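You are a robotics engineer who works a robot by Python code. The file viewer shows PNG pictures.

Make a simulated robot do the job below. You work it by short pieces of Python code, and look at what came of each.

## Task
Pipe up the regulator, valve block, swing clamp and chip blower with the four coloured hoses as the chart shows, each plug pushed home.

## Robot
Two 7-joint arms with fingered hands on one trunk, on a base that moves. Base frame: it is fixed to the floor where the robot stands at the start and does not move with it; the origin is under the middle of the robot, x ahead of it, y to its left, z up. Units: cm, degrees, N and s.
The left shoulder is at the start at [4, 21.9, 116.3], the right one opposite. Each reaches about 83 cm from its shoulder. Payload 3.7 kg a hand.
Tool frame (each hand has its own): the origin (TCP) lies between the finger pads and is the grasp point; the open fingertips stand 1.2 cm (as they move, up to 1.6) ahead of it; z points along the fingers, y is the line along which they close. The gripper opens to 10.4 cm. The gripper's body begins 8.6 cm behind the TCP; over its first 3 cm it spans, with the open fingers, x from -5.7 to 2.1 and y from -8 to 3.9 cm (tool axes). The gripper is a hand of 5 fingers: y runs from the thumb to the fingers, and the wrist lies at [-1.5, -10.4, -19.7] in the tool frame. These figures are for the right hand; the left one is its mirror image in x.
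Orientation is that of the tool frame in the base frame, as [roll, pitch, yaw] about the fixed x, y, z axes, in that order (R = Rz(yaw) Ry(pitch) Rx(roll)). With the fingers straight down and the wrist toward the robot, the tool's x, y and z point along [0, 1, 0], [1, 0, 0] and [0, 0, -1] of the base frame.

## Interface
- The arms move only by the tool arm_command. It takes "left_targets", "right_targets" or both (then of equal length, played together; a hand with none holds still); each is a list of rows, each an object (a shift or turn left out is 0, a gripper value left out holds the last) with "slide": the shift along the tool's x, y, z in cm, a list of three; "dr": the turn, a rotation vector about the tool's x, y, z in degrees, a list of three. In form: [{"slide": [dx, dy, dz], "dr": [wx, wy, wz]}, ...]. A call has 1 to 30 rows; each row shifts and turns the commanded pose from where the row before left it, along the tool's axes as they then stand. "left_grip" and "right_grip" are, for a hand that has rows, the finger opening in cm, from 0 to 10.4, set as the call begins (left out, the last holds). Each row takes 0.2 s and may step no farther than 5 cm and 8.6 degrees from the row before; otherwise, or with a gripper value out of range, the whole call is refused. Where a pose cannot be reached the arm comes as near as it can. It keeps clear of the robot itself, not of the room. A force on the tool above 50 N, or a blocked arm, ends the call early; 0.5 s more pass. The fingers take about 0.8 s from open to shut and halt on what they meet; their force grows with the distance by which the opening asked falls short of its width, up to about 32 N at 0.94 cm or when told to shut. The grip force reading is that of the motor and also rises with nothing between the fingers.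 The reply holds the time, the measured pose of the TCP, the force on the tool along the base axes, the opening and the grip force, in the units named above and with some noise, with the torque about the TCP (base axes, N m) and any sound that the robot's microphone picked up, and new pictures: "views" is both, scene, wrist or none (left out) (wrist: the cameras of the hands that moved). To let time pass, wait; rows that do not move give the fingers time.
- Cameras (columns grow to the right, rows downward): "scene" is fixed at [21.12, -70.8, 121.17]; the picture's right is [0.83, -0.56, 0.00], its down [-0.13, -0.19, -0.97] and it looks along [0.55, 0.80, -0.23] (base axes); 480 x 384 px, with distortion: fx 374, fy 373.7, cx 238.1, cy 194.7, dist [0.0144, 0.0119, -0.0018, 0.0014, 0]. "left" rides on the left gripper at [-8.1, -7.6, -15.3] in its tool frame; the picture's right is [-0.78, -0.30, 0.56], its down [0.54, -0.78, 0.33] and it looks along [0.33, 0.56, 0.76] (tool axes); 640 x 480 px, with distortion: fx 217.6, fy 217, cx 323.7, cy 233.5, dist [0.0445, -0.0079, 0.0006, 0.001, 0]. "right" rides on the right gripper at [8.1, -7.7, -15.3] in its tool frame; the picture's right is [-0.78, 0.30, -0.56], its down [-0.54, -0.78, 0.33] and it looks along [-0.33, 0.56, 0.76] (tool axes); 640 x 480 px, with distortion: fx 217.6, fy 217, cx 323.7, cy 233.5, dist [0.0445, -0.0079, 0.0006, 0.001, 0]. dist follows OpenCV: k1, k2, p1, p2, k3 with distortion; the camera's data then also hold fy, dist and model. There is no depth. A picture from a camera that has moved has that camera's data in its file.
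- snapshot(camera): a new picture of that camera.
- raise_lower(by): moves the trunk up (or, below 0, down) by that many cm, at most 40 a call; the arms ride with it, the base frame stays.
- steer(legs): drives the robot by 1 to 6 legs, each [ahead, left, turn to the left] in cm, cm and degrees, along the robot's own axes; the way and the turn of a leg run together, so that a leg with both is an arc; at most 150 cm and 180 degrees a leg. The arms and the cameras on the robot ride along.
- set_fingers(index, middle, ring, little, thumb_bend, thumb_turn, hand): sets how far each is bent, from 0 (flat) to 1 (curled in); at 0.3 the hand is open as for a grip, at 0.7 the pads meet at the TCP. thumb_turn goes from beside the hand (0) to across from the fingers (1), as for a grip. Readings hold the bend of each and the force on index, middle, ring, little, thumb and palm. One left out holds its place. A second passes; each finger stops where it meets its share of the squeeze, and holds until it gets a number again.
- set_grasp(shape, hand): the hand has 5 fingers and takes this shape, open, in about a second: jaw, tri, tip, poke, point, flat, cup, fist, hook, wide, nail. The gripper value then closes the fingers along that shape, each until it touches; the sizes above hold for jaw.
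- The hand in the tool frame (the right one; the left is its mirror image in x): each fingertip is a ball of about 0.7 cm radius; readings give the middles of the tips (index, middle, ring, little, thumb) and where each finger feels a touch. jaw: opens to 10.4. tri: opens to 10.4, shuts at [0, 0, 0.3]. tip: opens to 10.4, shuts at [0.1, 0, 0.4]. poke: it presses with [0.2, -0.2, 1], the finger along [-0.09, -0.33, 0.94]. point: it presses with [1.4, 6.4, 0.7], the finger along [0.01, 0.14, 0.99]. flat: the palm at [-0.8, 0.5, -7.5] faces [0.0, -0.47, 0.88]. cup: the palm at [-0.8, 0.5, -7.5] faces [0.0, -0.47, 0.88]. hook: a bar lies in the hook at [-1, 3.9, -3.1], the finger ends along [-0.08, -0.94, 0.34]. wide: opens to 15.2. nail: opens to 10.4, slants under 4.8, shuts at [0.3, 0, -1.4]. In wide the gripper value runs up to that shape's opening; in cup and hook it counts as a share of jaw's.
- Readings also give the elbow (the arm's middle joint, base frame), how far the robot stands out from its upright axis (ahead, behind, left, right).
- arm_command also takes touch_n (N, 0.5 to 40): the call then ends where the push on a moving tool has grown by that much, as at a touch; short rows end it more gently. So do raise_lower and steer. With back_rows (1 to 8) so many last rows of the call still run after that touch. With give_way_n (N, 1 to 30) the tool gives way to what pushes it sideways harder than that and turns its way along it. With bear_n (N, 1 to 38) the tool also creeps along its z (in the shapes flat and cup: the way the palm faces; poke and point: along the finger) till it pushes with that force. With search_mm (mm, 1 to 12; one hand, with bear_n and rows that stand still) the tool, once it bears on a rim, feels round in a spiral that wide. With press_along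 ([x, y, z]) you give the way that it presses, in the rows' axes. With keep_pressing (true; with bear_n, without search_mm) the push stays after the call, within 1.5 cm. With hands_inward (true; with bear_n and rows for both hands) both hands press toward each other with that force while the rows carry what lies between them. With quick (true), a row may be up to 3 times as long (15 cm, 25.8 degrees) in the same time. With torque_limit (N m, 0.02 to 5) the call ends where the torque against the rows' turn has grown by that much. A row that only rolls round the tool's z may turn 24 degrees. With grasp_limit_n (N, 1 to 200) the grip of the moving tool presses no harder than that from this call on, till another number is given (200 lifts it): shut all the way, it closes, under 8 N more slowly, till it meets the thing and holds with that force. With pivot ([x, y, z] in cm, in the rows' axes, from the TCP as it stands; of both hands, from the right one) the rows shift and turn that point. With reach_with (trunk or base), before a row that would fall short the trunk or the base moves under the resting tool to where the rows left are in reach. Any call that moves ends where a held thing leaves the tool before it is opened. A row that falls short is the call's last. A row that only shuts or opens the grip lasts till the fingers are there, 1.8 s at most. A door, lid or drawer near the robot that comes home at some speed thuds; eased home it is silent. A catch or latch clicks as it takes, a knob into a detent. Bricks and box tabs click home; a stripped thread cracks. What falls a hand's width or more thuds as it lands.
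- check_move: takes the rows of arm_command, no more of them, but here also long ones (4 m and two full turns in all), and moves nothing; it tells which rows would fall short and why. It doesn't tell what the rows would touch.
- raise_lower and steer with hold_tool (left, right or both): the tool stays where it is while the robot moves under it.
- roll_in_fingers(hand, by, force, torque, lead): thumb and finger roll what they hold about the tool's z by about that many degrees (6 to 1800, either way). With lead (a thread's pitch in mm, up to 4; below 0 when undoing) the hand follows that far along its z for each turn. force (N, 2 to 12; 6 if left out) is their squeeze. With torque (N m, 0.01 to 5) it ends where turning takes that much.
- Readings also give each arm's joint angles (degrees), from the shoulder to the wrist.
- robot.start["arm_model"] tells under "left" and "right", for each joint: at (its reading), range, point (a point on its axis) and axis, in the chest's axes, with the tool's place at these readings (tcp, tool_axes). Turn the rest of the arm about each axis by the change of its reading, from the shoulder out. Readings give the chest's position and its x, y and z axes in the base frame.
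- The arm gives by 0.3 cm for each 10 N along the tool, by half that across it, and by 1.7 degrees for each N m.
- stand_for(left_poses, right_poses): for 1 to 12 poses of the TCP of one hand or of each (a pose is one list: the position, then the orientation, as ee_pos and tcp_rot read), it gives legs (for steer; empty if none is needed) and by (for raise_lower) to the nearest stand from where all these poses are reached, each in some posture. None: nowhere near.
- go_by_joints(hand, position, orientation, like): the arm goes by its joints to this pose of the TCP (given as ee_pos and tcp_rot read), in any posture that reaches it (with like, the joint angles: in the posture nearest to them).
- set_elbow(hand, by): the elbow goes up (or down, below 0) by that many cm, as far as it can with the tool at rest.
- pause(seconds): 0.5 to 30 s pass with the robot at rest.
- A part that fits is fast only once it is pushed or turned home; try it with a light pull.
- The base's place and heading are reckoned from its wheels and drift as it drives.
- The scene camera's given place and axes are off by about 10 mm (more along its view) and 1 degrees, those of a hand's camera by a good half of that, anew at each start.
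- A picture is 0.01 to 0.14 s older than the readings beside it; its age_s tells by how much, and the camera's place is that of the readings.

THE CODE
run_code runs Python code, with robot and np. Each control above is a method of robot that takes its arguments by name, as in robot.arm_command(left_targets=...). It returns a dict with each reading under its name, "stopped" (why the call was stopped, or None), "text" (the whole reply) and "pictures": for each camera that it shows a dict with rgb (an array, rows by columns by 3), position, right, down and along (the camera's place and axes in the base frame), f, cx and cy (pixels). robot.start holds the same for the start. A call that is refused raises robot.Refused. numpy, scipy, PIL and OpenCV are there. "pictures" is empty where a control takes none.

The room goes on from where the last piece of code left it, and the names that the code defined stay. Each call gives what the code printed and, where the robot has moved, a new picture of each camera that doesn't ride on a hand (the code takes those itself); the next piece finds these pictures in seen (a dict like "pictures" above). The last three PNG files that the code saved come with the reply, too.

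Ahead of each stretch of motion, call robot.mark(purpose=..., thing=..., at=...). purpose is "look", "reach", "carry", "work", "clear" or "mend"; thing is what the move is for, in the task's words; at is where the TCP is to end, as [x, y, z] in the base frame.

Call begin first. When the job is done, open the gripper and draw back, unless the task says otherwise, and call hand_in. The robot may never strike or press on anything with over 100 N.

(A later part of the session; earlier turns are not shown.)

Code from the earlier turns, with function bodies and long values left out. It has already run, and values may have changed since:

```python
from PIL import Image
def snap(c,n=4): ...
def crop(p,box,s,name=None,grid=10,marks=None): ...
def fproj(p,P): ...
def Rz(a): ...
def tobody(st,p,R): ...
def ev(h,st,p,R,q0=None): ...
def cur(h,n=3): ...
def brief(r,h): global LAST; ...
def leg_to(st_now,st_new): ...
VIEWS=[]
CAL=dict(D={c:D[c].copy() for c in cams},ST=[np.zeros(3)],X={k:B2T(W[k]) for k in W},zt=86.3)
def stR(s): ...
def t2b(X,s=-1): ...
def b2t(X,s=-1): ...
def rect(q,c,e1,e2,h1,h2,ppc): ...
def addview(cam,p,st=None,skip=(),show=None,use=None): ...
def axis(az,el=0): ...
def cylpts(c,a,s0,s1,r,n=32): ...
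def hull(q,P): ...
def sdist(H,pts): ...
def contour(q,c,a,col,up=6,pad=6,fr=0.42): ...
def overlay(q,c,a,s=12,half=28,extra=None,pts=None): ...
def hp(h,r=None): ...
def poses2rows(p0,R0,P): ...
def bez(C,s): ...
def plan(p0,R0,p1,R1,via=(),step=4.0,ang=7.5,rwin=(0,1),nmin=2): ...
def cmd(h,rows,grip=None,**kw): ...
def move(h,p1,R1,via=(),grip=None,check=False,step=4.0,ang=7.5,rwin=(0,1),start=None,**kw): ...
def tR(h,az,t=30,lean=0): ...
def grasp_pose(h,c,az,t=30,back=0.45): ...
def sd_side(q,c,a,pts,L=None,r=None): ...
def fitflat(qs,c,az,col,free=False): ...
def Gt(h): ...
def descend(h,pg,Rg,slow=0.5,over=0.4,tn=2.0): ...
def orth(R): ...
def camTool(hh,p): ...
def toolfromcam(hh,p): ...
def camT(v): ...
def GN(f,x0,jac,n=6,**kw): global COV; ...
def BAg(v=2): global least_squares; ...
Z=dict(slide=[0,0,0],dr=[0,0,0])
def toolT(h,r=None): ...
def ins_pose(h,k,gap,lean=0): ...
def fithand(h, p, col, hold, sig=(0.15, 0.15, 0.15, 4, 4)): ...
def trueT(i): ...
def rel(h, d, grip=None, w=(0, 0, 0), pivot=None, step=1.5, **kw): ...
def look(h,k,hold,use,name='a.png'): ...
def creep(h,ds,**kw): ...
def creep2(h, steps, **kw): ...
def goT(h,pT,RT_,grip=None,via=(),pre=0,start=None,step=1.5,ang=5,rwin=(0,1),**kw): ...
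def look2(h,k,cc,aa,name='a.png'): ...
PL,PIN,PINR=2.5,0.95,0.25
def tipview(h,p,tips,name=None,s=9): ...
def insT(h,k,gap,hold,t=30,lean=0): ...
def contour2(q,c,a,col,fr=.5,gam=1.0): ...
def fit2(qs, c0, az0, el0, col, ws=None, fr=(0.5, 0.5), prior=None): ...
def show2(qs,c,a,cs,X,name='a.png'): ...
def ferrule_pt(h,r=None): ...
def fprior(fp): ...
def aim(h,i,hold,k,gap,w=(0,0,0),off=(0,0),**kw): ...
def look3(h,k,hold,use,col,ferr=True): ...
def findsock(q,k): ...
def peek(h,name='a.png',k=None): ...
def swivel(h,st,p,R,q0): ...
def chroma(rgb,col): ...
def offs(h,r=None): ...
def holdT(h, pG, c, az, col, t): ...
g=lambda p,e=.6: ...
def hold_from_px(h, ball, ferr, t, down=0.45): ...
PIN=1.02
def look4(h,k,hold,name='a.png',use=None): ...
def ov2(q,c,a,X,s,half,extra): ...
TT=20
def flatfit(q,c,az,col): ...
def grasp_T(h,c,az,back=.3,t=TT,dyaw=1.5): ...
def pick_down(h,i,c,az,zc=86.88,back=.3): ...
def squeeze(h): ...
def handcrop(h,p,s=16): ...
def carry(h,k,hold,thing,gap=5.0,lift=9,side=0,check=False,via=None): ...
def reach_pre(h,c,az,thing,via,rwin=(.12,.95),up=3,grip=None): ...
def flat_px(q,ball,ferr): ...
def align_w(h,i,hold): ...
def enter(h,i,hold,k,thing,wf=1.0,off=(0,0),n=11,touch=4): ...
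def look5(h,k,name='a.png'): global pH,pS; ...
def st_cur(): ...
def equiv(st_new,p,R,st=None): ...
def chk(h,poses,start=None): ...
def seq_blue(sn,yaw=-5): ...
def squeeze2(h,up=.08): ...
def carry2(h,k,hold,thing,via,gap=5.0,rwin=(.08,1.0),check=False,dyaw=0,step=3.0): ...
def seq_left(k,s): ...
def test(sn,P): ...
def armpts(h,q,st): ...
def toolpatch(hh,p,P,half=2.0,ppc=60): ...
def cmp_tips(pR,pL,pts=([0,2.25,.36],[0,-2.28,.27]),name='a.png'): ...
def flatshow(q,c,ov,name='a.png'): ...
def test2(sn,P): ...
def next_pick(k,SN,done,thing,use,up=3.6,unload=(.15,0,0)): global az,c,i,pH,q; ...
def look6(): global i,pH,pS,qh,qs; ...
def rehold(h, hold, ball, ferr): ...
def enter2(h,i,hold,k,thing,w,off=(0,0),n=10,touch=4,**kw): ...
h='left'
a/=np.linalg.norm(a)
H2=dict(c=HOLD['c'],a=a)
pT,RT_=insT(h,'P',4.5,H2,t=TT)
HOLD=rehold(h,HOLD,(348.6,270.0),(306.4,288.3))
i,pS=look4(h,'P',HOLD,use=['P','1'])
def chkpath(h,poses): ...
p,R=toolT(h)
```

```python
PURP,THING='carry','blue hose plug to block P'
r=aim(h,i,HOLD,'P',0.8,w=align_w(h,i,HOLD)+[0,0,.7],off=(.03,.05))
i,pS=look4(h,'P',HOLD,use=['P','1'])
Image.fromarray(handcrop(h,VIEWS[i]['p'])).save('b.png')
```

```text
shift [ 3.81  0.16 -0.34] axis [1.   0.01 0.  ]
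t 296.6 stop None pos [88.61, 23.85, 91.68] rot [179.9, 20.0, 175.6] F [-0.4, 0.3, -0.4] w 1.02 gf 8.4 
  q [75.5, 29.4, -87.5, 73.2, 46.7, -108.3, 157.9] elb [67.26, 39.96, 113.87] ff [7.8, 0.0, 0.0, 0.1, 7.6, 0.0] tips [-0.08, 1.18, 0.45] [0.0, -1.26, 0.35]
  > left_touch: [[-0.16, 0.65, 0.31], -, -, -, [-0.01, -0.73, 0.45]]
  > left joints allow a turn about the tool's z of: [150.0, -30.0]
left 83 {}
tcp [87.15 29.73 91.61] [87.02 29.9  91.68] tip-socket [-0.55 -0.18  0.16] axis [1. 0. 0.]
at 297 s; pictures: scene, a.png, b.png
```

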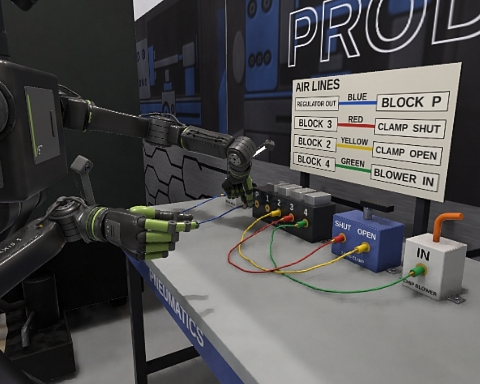

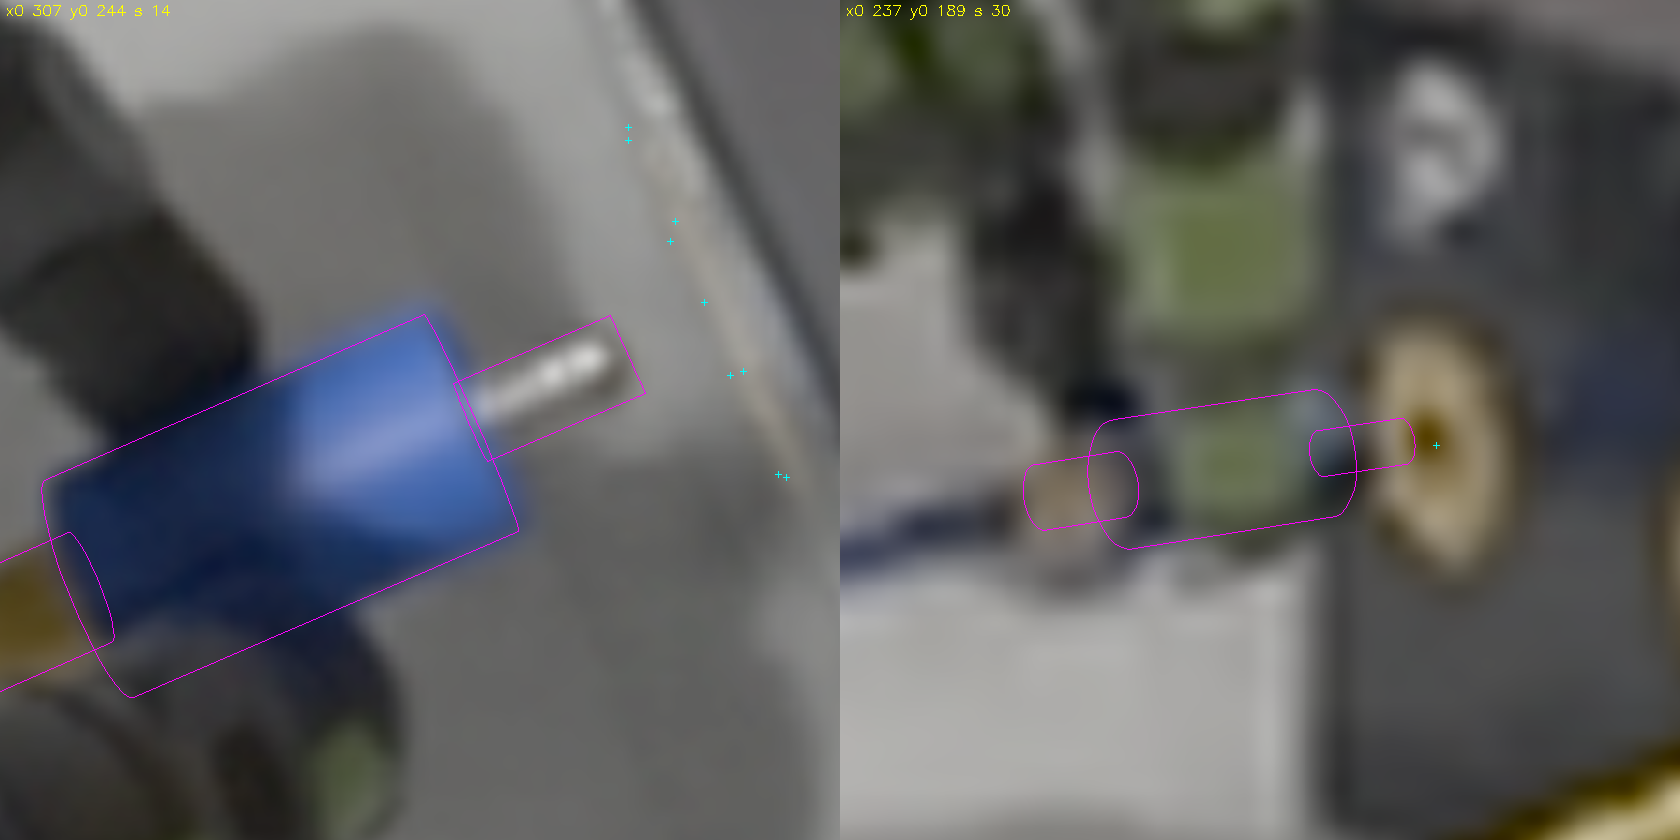

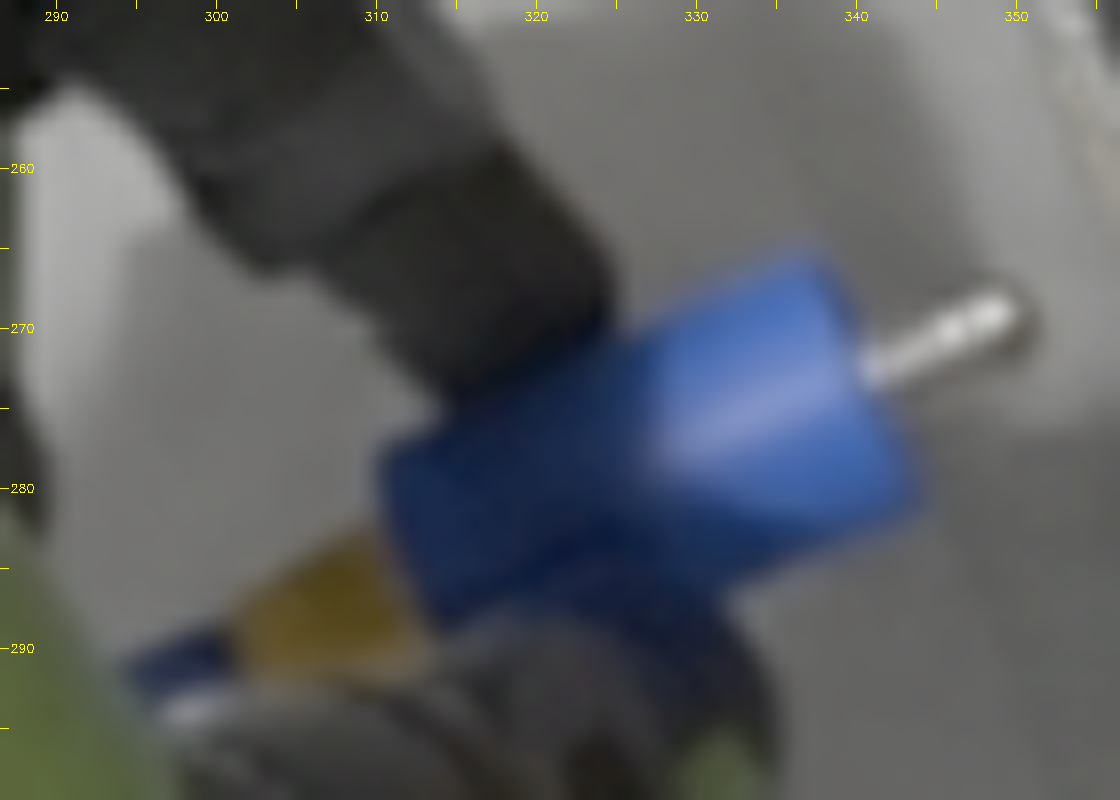

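```python
pH=snap(h,12); i,im=addview(h,pH,use=[]); q=camT(VIEWS[i]); X=CAL['X']['P']
rgb=q['rgb'].astype(float); ch=(rgb[...,0]-rgb[...,2]); ch=np.clip((ch+5)*10,0,255).astype(np.uint8)
q2=dict(q); q2['rgb']=np.dstack([ch]*3)
mk=[fproj(q,X+np.array(d))[0] for d in ([0,0,0],[0,1.2,0],[0,-1.2,0],[-1,0,0],[-2,0,0])]
X1=CAL['X']['1']; mk+= [fproj(q,X1+np.array(d))[0] for d in ([0,0,0],[0,1.2,0],[0,-1.2,0])]
print(mk)
box=(330,240,410,370)
Image.fromarray(np.hstack([crop(g(q,.8),box,8,grid=5,marks=mk),crop(q2,box,8,grid=5,marks=mk)])).save('a.png')
print(trueT(i)[0],toolT(h)[0])
```

```text
left 84 {}
[array([356.8, 265.1]), array([351.34, 253.39]), array([362.69, 277.73]), array([345.89, 269.73]), array([335.05, 274.34]), array([391.99, 340.33]), array([383.65, 322.53]), array([401.22, 359.99])]
[87.15 29.73 91.61] [87.02 29.9  91.68]
at 297 s; pictures: a.png
```

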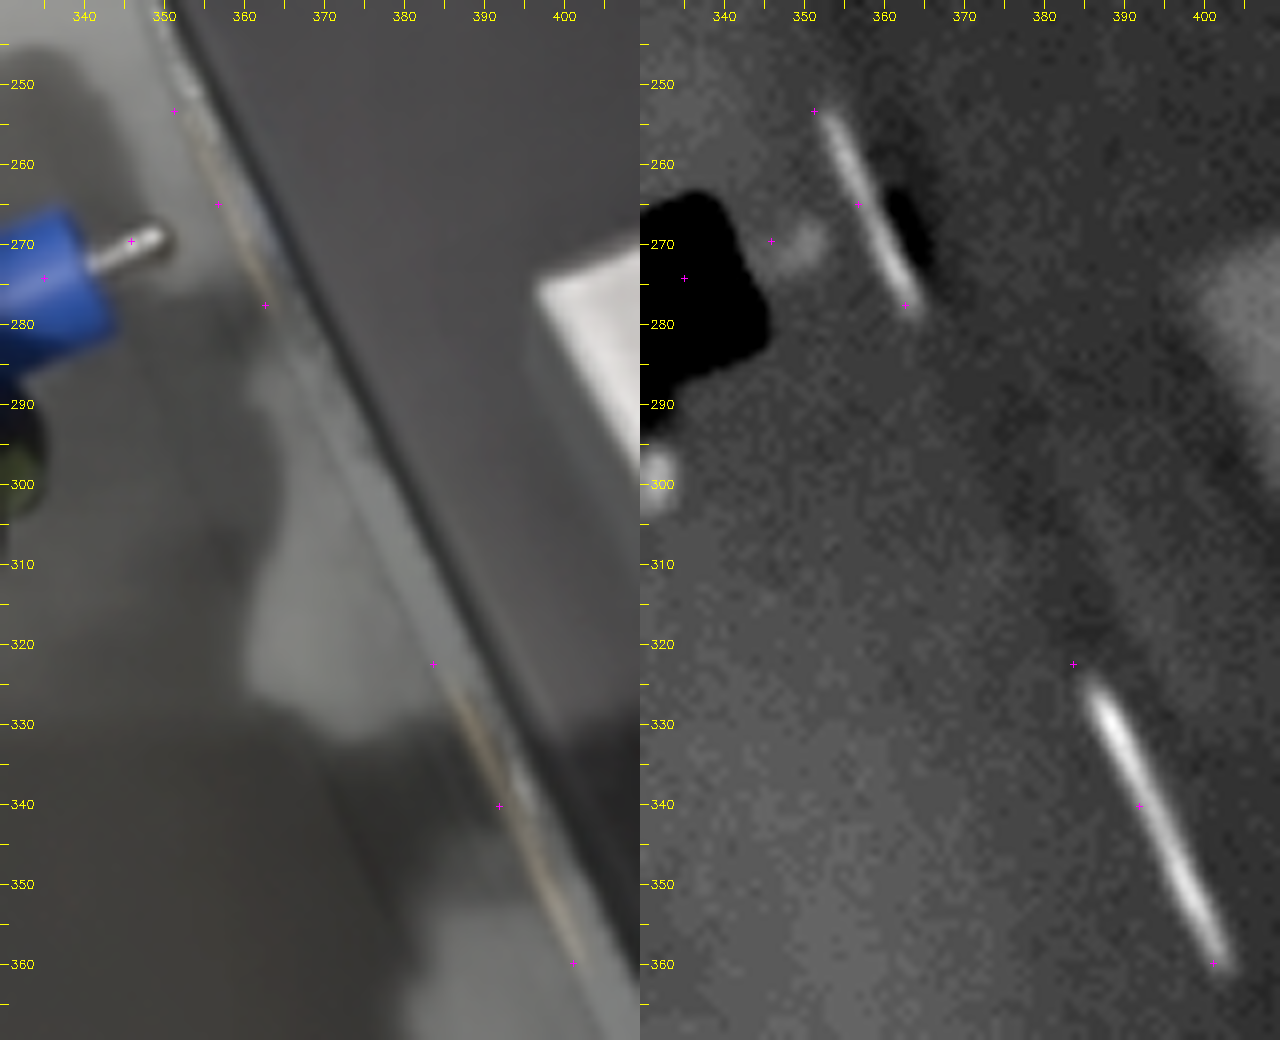

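```python
r=enter(h,i,HOLD,'P','blue hose plug into block P',wf=0,off=(-.12,.03),n=11)
i=look5(h,'P')
```

```text
turn [ 0.  0. -0.] to socket [ 0.55  0.06 -0.13]
t 299.7 stop stopped in row 13 (left hand): the force on the tool changed by as much as was asked; the commanded pose now lies on the row's line, as far along as the tool got pos [89.58, 23.92, 91.42] rot [179.9, 19.9, 175.7] F [-2.6, 1.1, 0.3] w 0.95 gf 16.9 
  q [75.4, 28.5, -87.4, 69.8, 46.2, -106.9, 156.1] elb [67.13, 39.74, 114.0] ff [15.7, 0.1, 0.1, 0.1, 14.8, 0.1] tips [-0.19, 1.12, 0.4] [0.04, -1.22, 0.28]
  > left_touch: [[-0.29, 0.69, 0.38], -, -, -, [0.0, -0.81, 0.36]]
  > left joints allow a turn about the tool's z of: [150.0, -40.0]
  > stopped in row 13 (left hand): the force on the tool changed by as much as was asked; the commanded pose now lies on the row's line, as far along as the tool got
  F table [-2.67  0.93  0.3 ] tq [ 0.01  0.   -0.01] tcp [87.98 30.04 91.42]
  tips(table) [88.3  31.16 91.11] [88.03 28.82 91.14] contact-tip [array([ 0.08, -0.43,  0.05]), array([ 0.07,  0.41, -0.06])]
left 85 {}
tcp [87.97 30.06 91.38] [87.98 30.04 91.42]
at 300 s; pictures: scene, a.png
```

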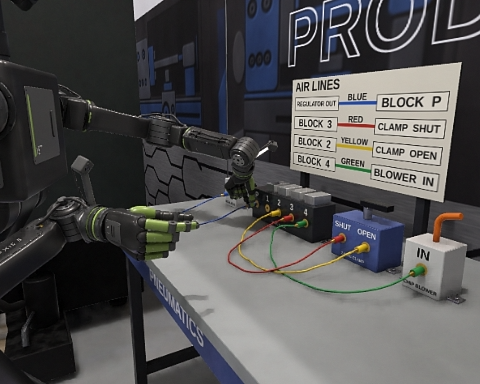

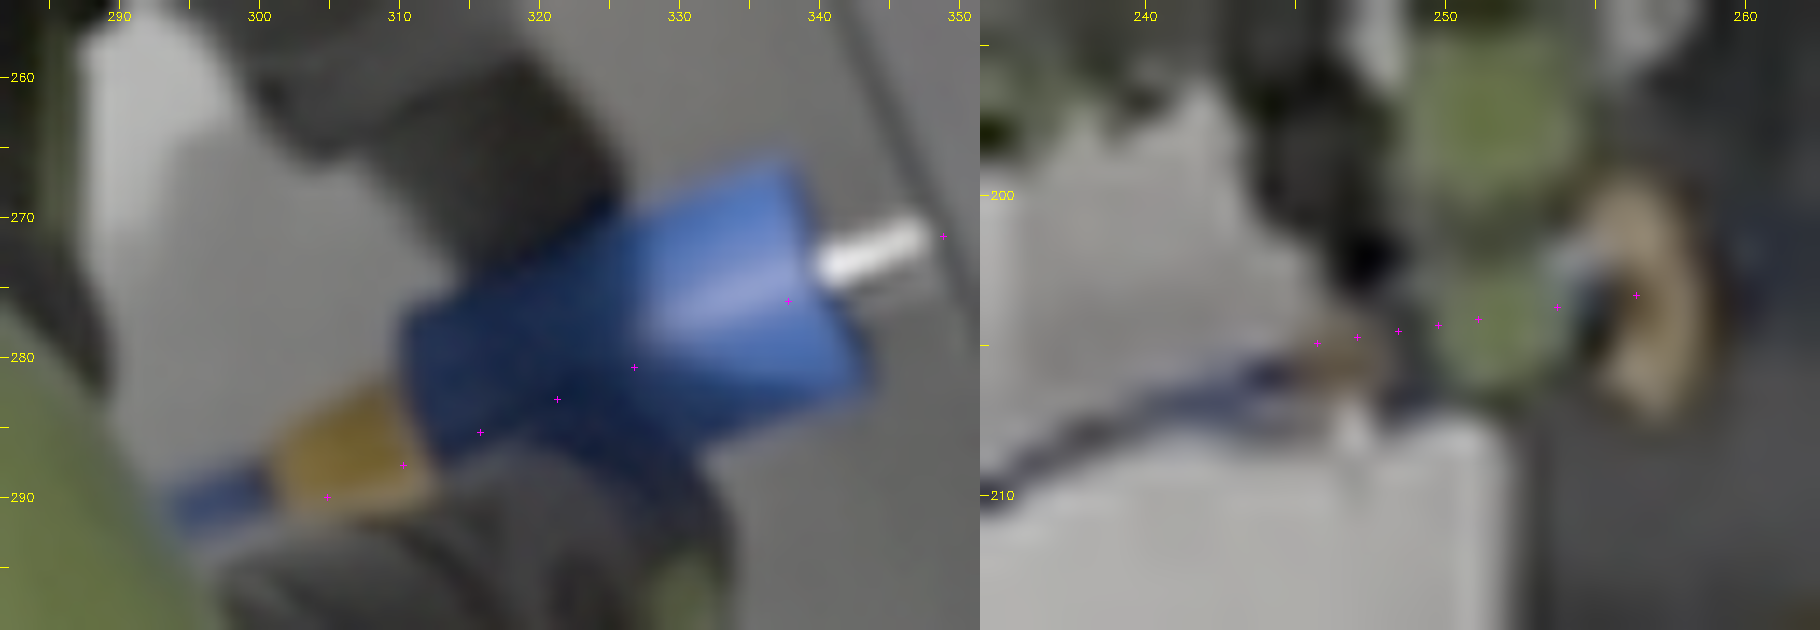

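```python
pS=snap('scene',30); qs=camT(dict(cam='scene',p=pS,st=0)); X=CAL['X']['P']
rgb=qs['rgb'].astype(float); ch=(rgb[...,0]-rgb[...,2]); ch=np.clip(128+ch*4,0,255).astype(np.uint8)
q2=dict(qs); q2['rgb']=np.dstack([ch]*3)
mk=[fproj(qs,X+[-d,0,0])[0] for d in (0,1,2,3,3.8,5)]+[fproj(qs,X+[-3.8,0,z])[0] for z in (-.3,.3)]+[fproj(qs,CAL['X']['1'])[0]]
print(mk)
box=(238,195,272,215)
Image.fromarray(np.vstack([crop(g(qs,.6),box,30,grid=5,marks=mk),crop(q2,box,30,grid=5,marks=mk)])).save('a.png')
print(PL,PIN,PINR)
```

```text
[array([256.38, 203.37]), array([253.75, 203.76]), array([251.11, 204.15]), array([248.44, 204.55]), array([246.29, 204.87]), array([243.03, 205.35]), array([246.28, 205.78]), array([246.29, 203.95]), array([266.87, 207.56])]
2.5 1.02 0.25
at 300 s; pictures: a.png
```

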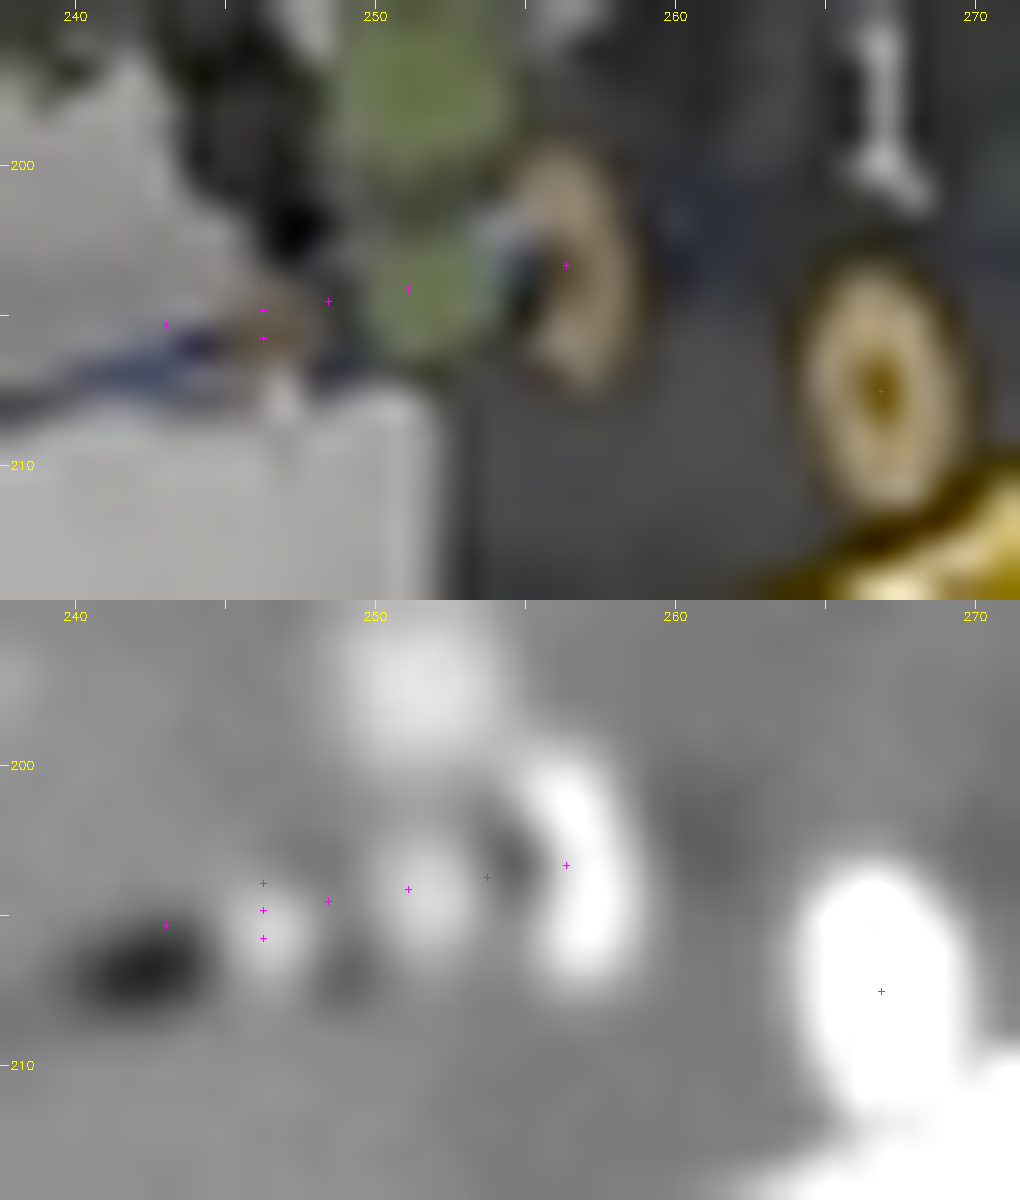

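```python
robot.mark(purpose='work',thing='push the blue hose plug home in block P',at=[float(v) for v in t2b(toolT(h)[0]+[1.1,-.08,.14])])
r=creep2(h,[([.06,-.04,.07],(0,.4,.4))]*2+[([.12,-.004,0],(0,0,.45))]*5,touch_n=20); offs(h)
i=look5(h,'P')
```

```text
t 301.7 stop None pos [90.02, 23.8, 91.74] rot [179.8, 18.6, 178.7] F [-10.0, 2.0, 0.6] w 0.84 gf 18.4 
  q [75.9, 26.0, -86.4, 64.2, 47.2, -107.6, 154.9] elb [67.31, 38.19, 114.38] ff [17.5, 0.0, 0.1, 0.0, 16.2, 0.0] tips [-0.11, 1.13, 0.41] [0.23, -1.1, 0.17]
  > left_touch: [[0.05, 0.66, 0.46], -, -, -, [0.2, -0.69, 0.24]]
  > left joints allow a turn about the tool's z of: [150.0, -40.0]
  F table [-10.11   1.34   0.6 ] tq [0.03 0.07 0.07] tcp [88.43 29.95 91.74]
  tips(table) [88.61 31.09 91.39] [88.31 28.84 91.5 ] contact-tip [array([-0.11, -0.48, -0.1 ]), array([ 0.03,  0.41, -0.06])]
left 86 {}
tcp [88.47 29.88 91.75] [88.43 29.95 91.74]
at 302 s; pictures: scene, a.png
```

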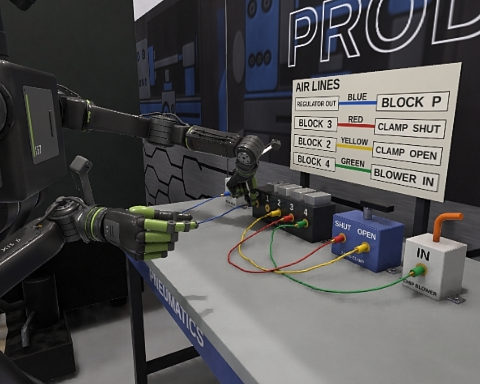

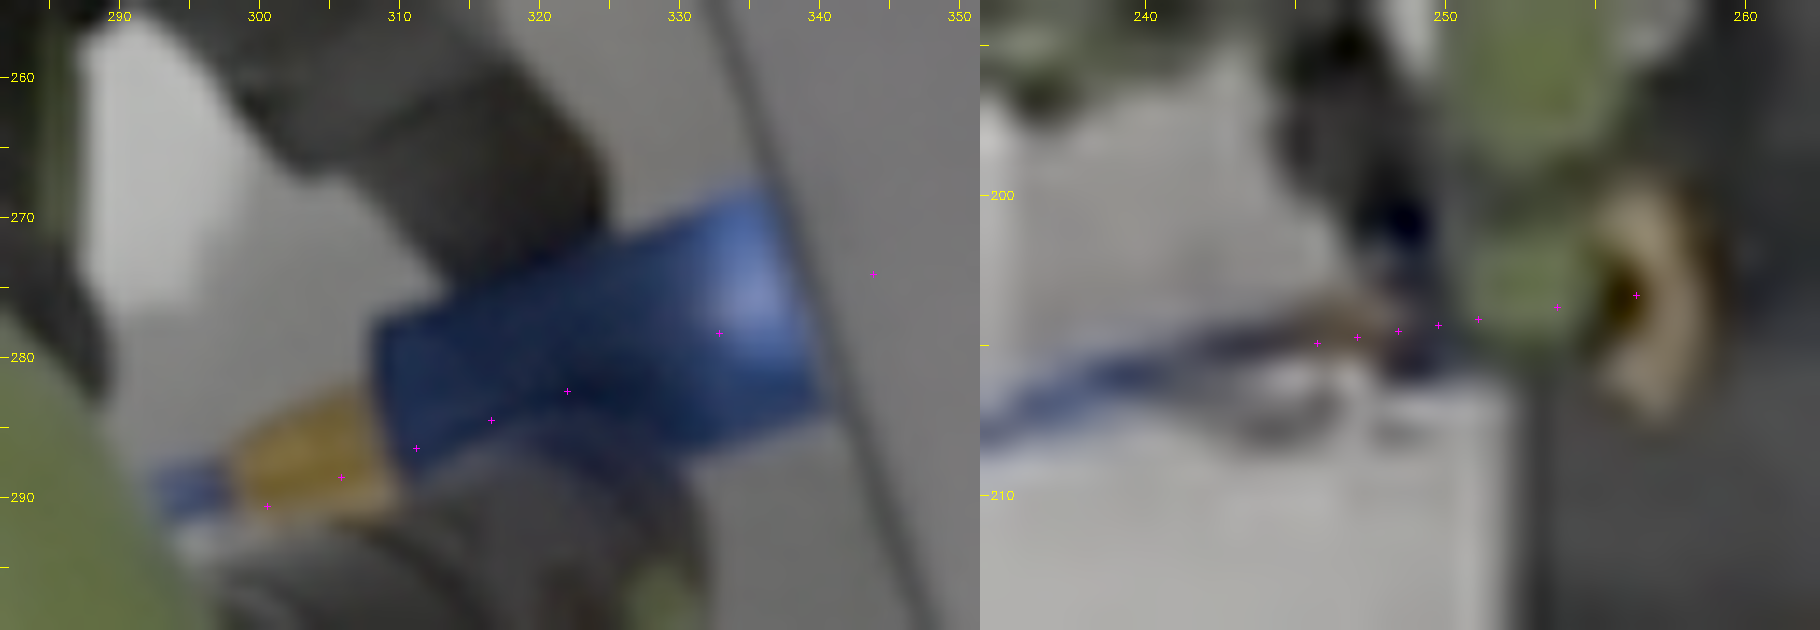

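```python
r=creep2(h,[([.12,-.012,-.015],(0,0,.45))]*4,touch_n=12); offs(h)
i=look5(h,'P')
```

```text
t 303.0 stop None pos [90.46, 23.57, 91.61] rot [179.6, 18.8, -179.5] F [-10.6, 2.7, 1.0] w 0.84 gf 17.8 
  q [75.9, 24.3, -86.2, 60.7, 47.1, -107.6, 155.1] elb [66.77, 37.4, 113.98] ff [16.6, 0.0, 0.1, 0.0, 16.1, 0.1] tips [-0.11, 1.13, 0.41] [0.08, -1.18, 0.22]
  > left_touch: [[-0.01, 0.74, 0.47], -, -, -, [0.12, -0.69, 0.38]]
  > left joints allow a turn about the tool's z of: [150.0, -40.0]
  > heard: snap
  F table [-10.75   2.     1.  ] tq [-0.02  0.03  0.02] tcp [88.88 29.75 91.61]
  tips(table) [89.03 30.89 91.26] [88.97 28.57 91.37] contact-tip [array([-0.05, -0.39, -0.09]), array([-0.02,  0.49, -0.16])]
left 87 {}
tcp [88.84 29.8  91.61] [88.88 29.75 91.61]
at 303 s; pictures: scene, a.png
```

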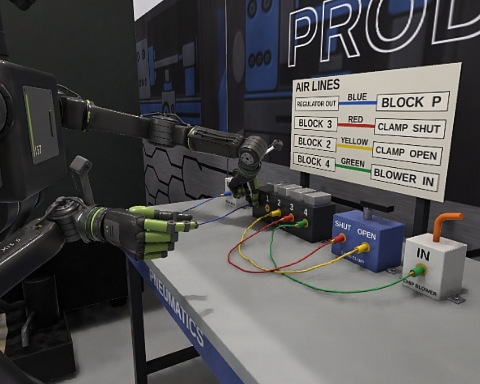

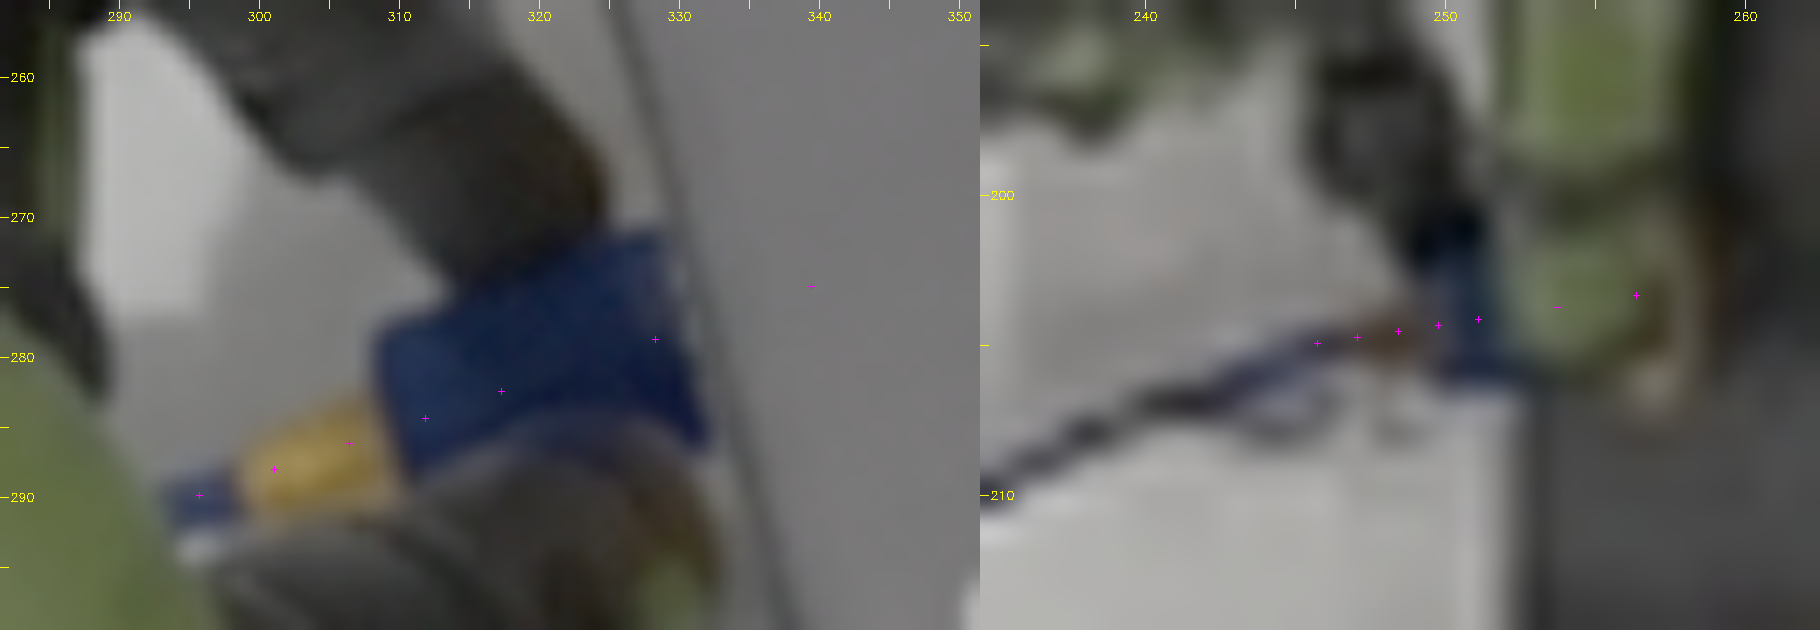

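```python
robot.mark(purpose='work',thing='light pull on the blue hose plug in block P',at=[float(v) for v in t2b(toolT(h)[0]+[-.7,.05,0])])
r=creep2(h,[([-.28,.025,-.02],(0,0,-1.3))]*2+[([-.14,.012,-.01],(0,0,-.8))]*4); 
i=look5(h,'P')
```

```text
t 304.5 stop None pos [90.01, 23.75, 91.45] rot [179.9, 19.5, 174.8] F [4.9, -1.4, 1.8] w 0.93 gf 18.3 
  q [75.3, 28.4, -86.6, 69.6, 45.6, -106.8, 154.5] elb [67.41, 39.56, 114.01] ff [14.7, 0.1, 0.0, 0.0, 16.6, 0.1] tips [-0.1, 0.88, 0.31] [-0.43, -1.36, 0.29]
  > left_touch: [[-0.11, 0.61, 0.47], -, -, -, [-0.32, -0.81, 0.39]]
  > left joints allow a turn about the tool's z of: [150.0, -40.0]
  F table [ 4.98 -1.07  1.8 ] tq [ 0.   -0.02 -0.11] tcp [88.42 29.9  91.45]
left 88 {}
tcp [88.38 29.84 91.51] [88.42 29.9  91.45]
at 304 s; pictures: scene, a.png
```

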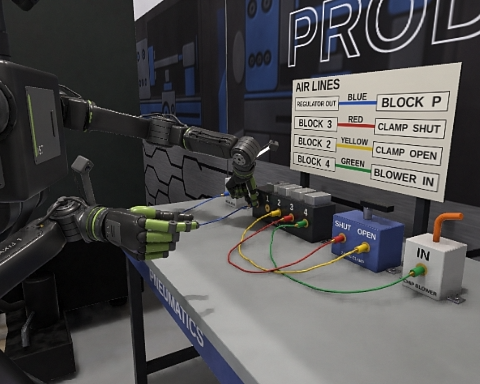

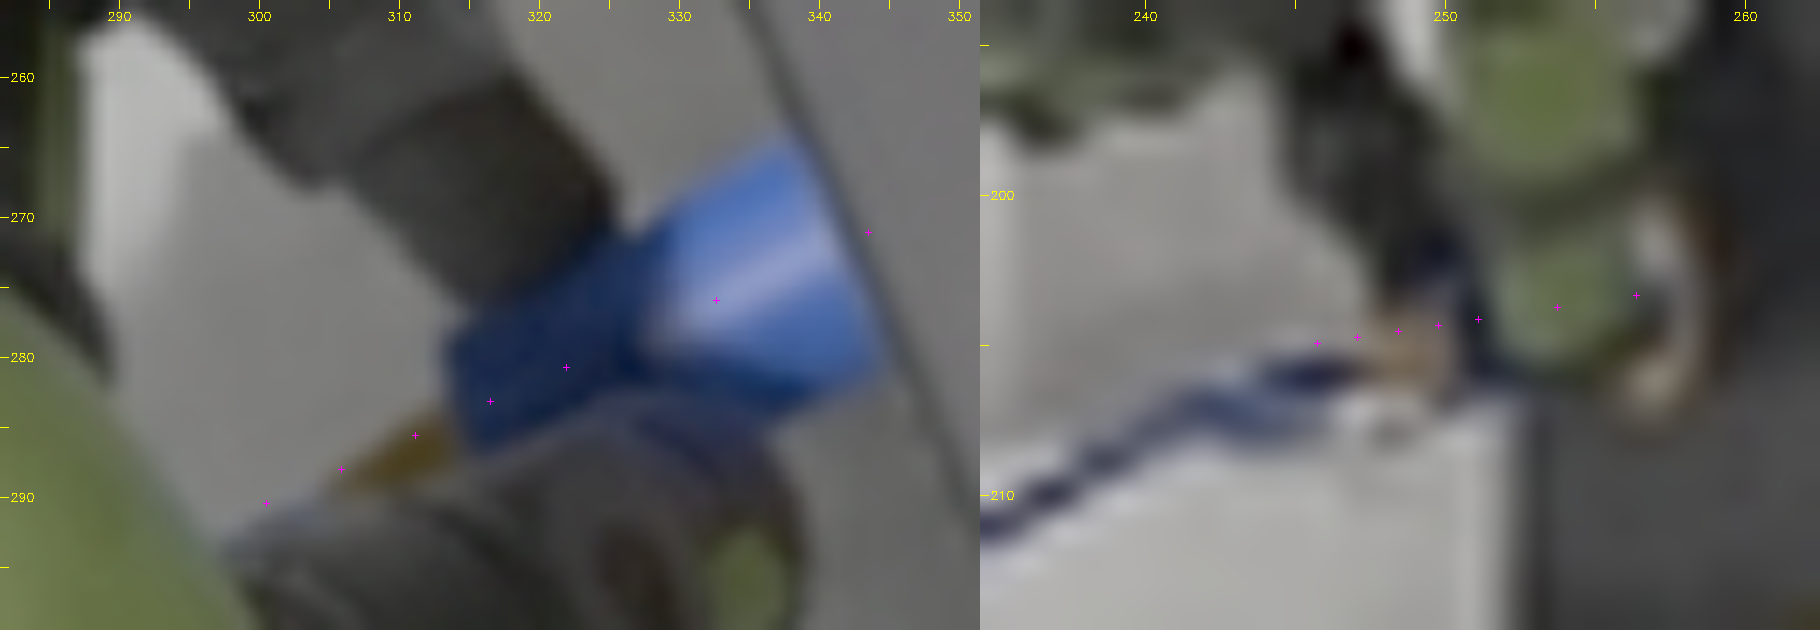

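```python
p,R=toolT(h)
robot.mark(purpose='work',thing='ease off the pull on the blue hose plug',at=[float(v) for v in t2b(p+[.25,.08,.1])])
r=creep2(h,[([.17,.05,.06],(0,0,1.0))]*2)
i=look5(h,'P')
p,R=toolT(h); pE=np.array([68,31,105.]); RE=Rz(-35)@R
Rs=stR(-1)[0]; p0,R0=hp(h)
rows=poses2rows(p0,R0,plan(p0,R0,t2b(pE),Rs@RE,[t2b(p+[-1,0,4]),t2b(p+[-6,0,10.5])],2.5,5,(.3,1)))
print(len(rows),robot.check_move(left_targets=rows)['text'])
```

```text
t 305.1 stop None pos [90.06, 23.78, 91.5] rot [179.8, 19.1, 176.5] F [0.6, -2.9, -0.1] w 0.92 gf 18.1 
  q [75.4, 27.5, -86.2, 67.5, 46.0, -107.3, 154.8] elb [67.11, 39.42, 114.01] ff [14.1, 0.0, 0.0, 0.1, 16.5, 0.0] tips [-0.16, 0.9, 0.28] [-0.32, -1.33, 0.32]
  > left_touch: [[-0.15, 0.62, 0.4], -, -, -, [-0.22, -0.77, 0.41]]
  > left joints allow a turn about the tool's z of: [150.0, -40.0]
  F table [ 0.79 -2.85 -0.1 ] tq [ 0.   -0.02 -0.03] tcp [88.47 29.93 91.5 ]
left 89 {}
tcp [88.33 30.   91.51] [88.47 29.93 91.5 ]
13 every row is in reach
left fingertips at the last pose, as now bent (base frame): [[70.6, 26.7, 104.7], [67.3, 27.7, 110.3], [65.8, 28.7, 110.4], [64.7, 29.4, 110.5], [69.2, 25.0, 104.8]]
at 305 s; pictures: scene, a.png
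```

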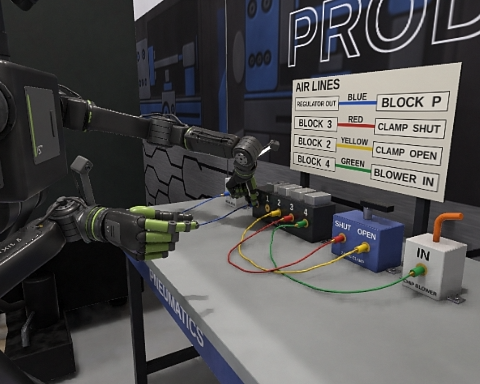

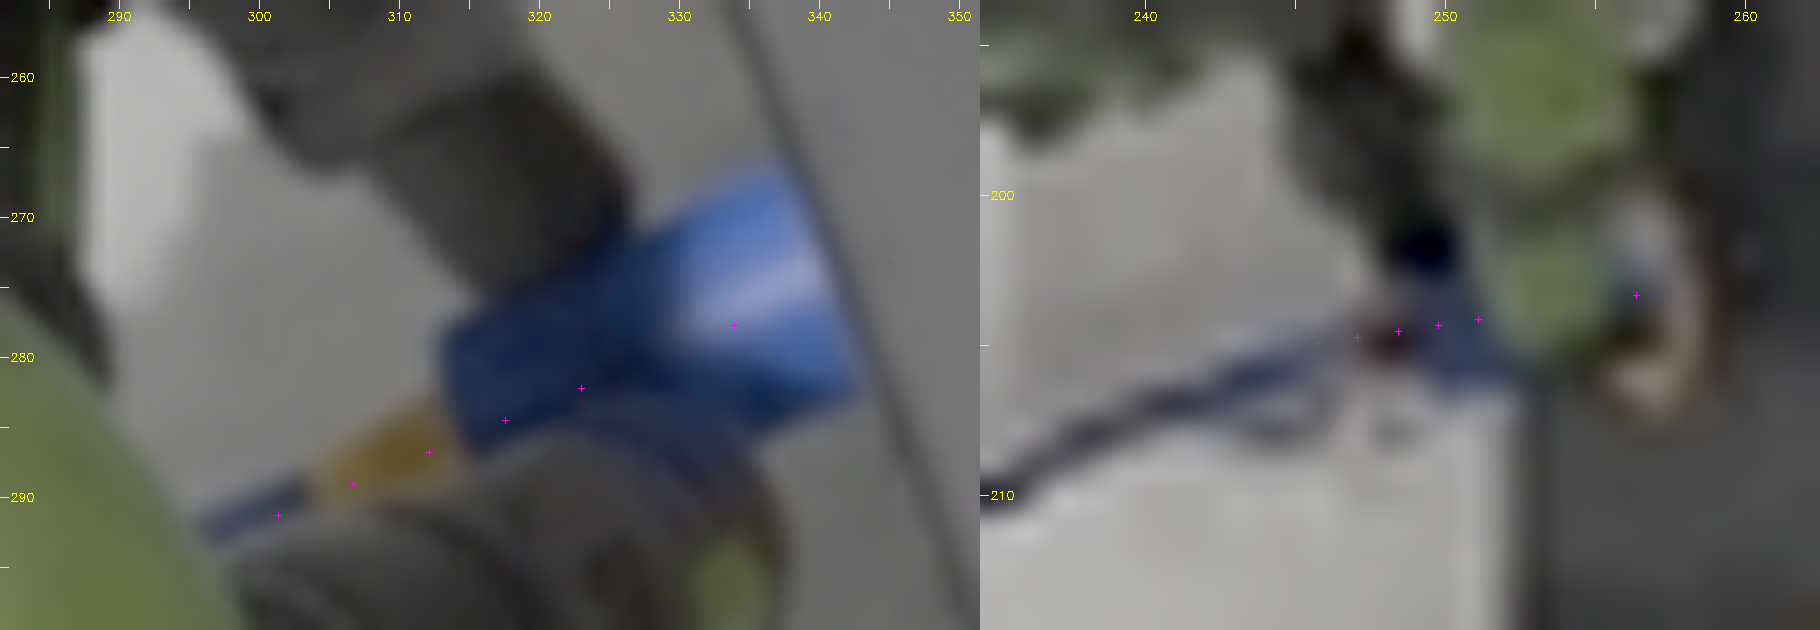

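```python
p,R=toolT(h); pE=np.array([69,26,105.]); RE=Rz(-50)@R
Rs=stR(-1)[0]; p0,R0=hp(h)
rows=[Z,Z]+poses2rows(p0,R0,plan(p0,R0,t2b(pE),Rs@RE,[t2b(p+[-.8,0,4]),t2b(p+[-6,-.5,10.5])],2.2,5,(.3,1)))
tx=robot.check_move(left_targets=rows)['text']; print(len(rows),tx)
if tx.startswith('every row'):
    robot.mark(purpose='clear',thing='let go of the blue hose plug and draw back',at=[float(v) for v in t2b(pE)])
    r=cmd(h,rows[:5],3.0)
    pA=snap(h,3)
    print('F',r['left_force'])
    REST=rows[5:]
    Image.fromarray(g(pA)['rgb']).resize((1280,960)).save('a.png')
    if r['stopped'] is None and np.linalg.norm(r['left_force'])<3:
        r=cmd(h,REST,8.0)
        pB=snap(h,8); Image.fromarray(g(pB)['rgb']).resize((1280,960)).save('b.png')
        pR=snap('right',8); Image.fromarray(g(pR)['rgb']).resize((1280,960)).save('c.png')
```

```text
17 every row is in reach
left fingertips at the last pose, as now bent (base frame): [[71.4, 21.4, 104.8], [68.5, 23.2, 110.3], [67.3, 24.5, 110.5], [66.4, 25.5, 110.5], [69.6, 20.1, 104.9]]
t 308.3 stop None pos [87.77, 23.75, 95.72] rot [179.8, 19.2, 176.8] F [0.4, -0.7, 0.8] w 3.05 gf 0.0 
  q [78.7, 30.2, -85.1, 76.3, 49.0, -114.3, 157.4] elb [67.52, 40.79, 115.81] ff [0.0, 0.0, 0.0, 0.0, 0.1, 0.0] tips [0.05, 2.24, 0.36] [-0.13, -2.34, 0.28]
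  > left joints allow a turn about the tool's z of: [150.0, -20.0]
F [0.4, -0.7, 0.8]
t 311.2 stop None pos [70.26, 20.84, 104.83] rot [179.8, 19.0, 126.6] F [-0.9, 0.2, -0.5] w 8.15 gf 0.0 
  q [99.8, 45.4, -96.3, 133.9, 60.9, -109.1, 150.8] elb [66.16, 48.57, 125.31] ff [0.1, 0.0, 0.0, 0.0, 0.0, 0.0] tips [-0.11, 4.69, 0.4] [0.01, -4.89, 0.33]
  > left joints allow a turn about the tool's z of: [40.0, -20.0]
at 311 s; pictures: scene, a.png, b.png, c.png
```

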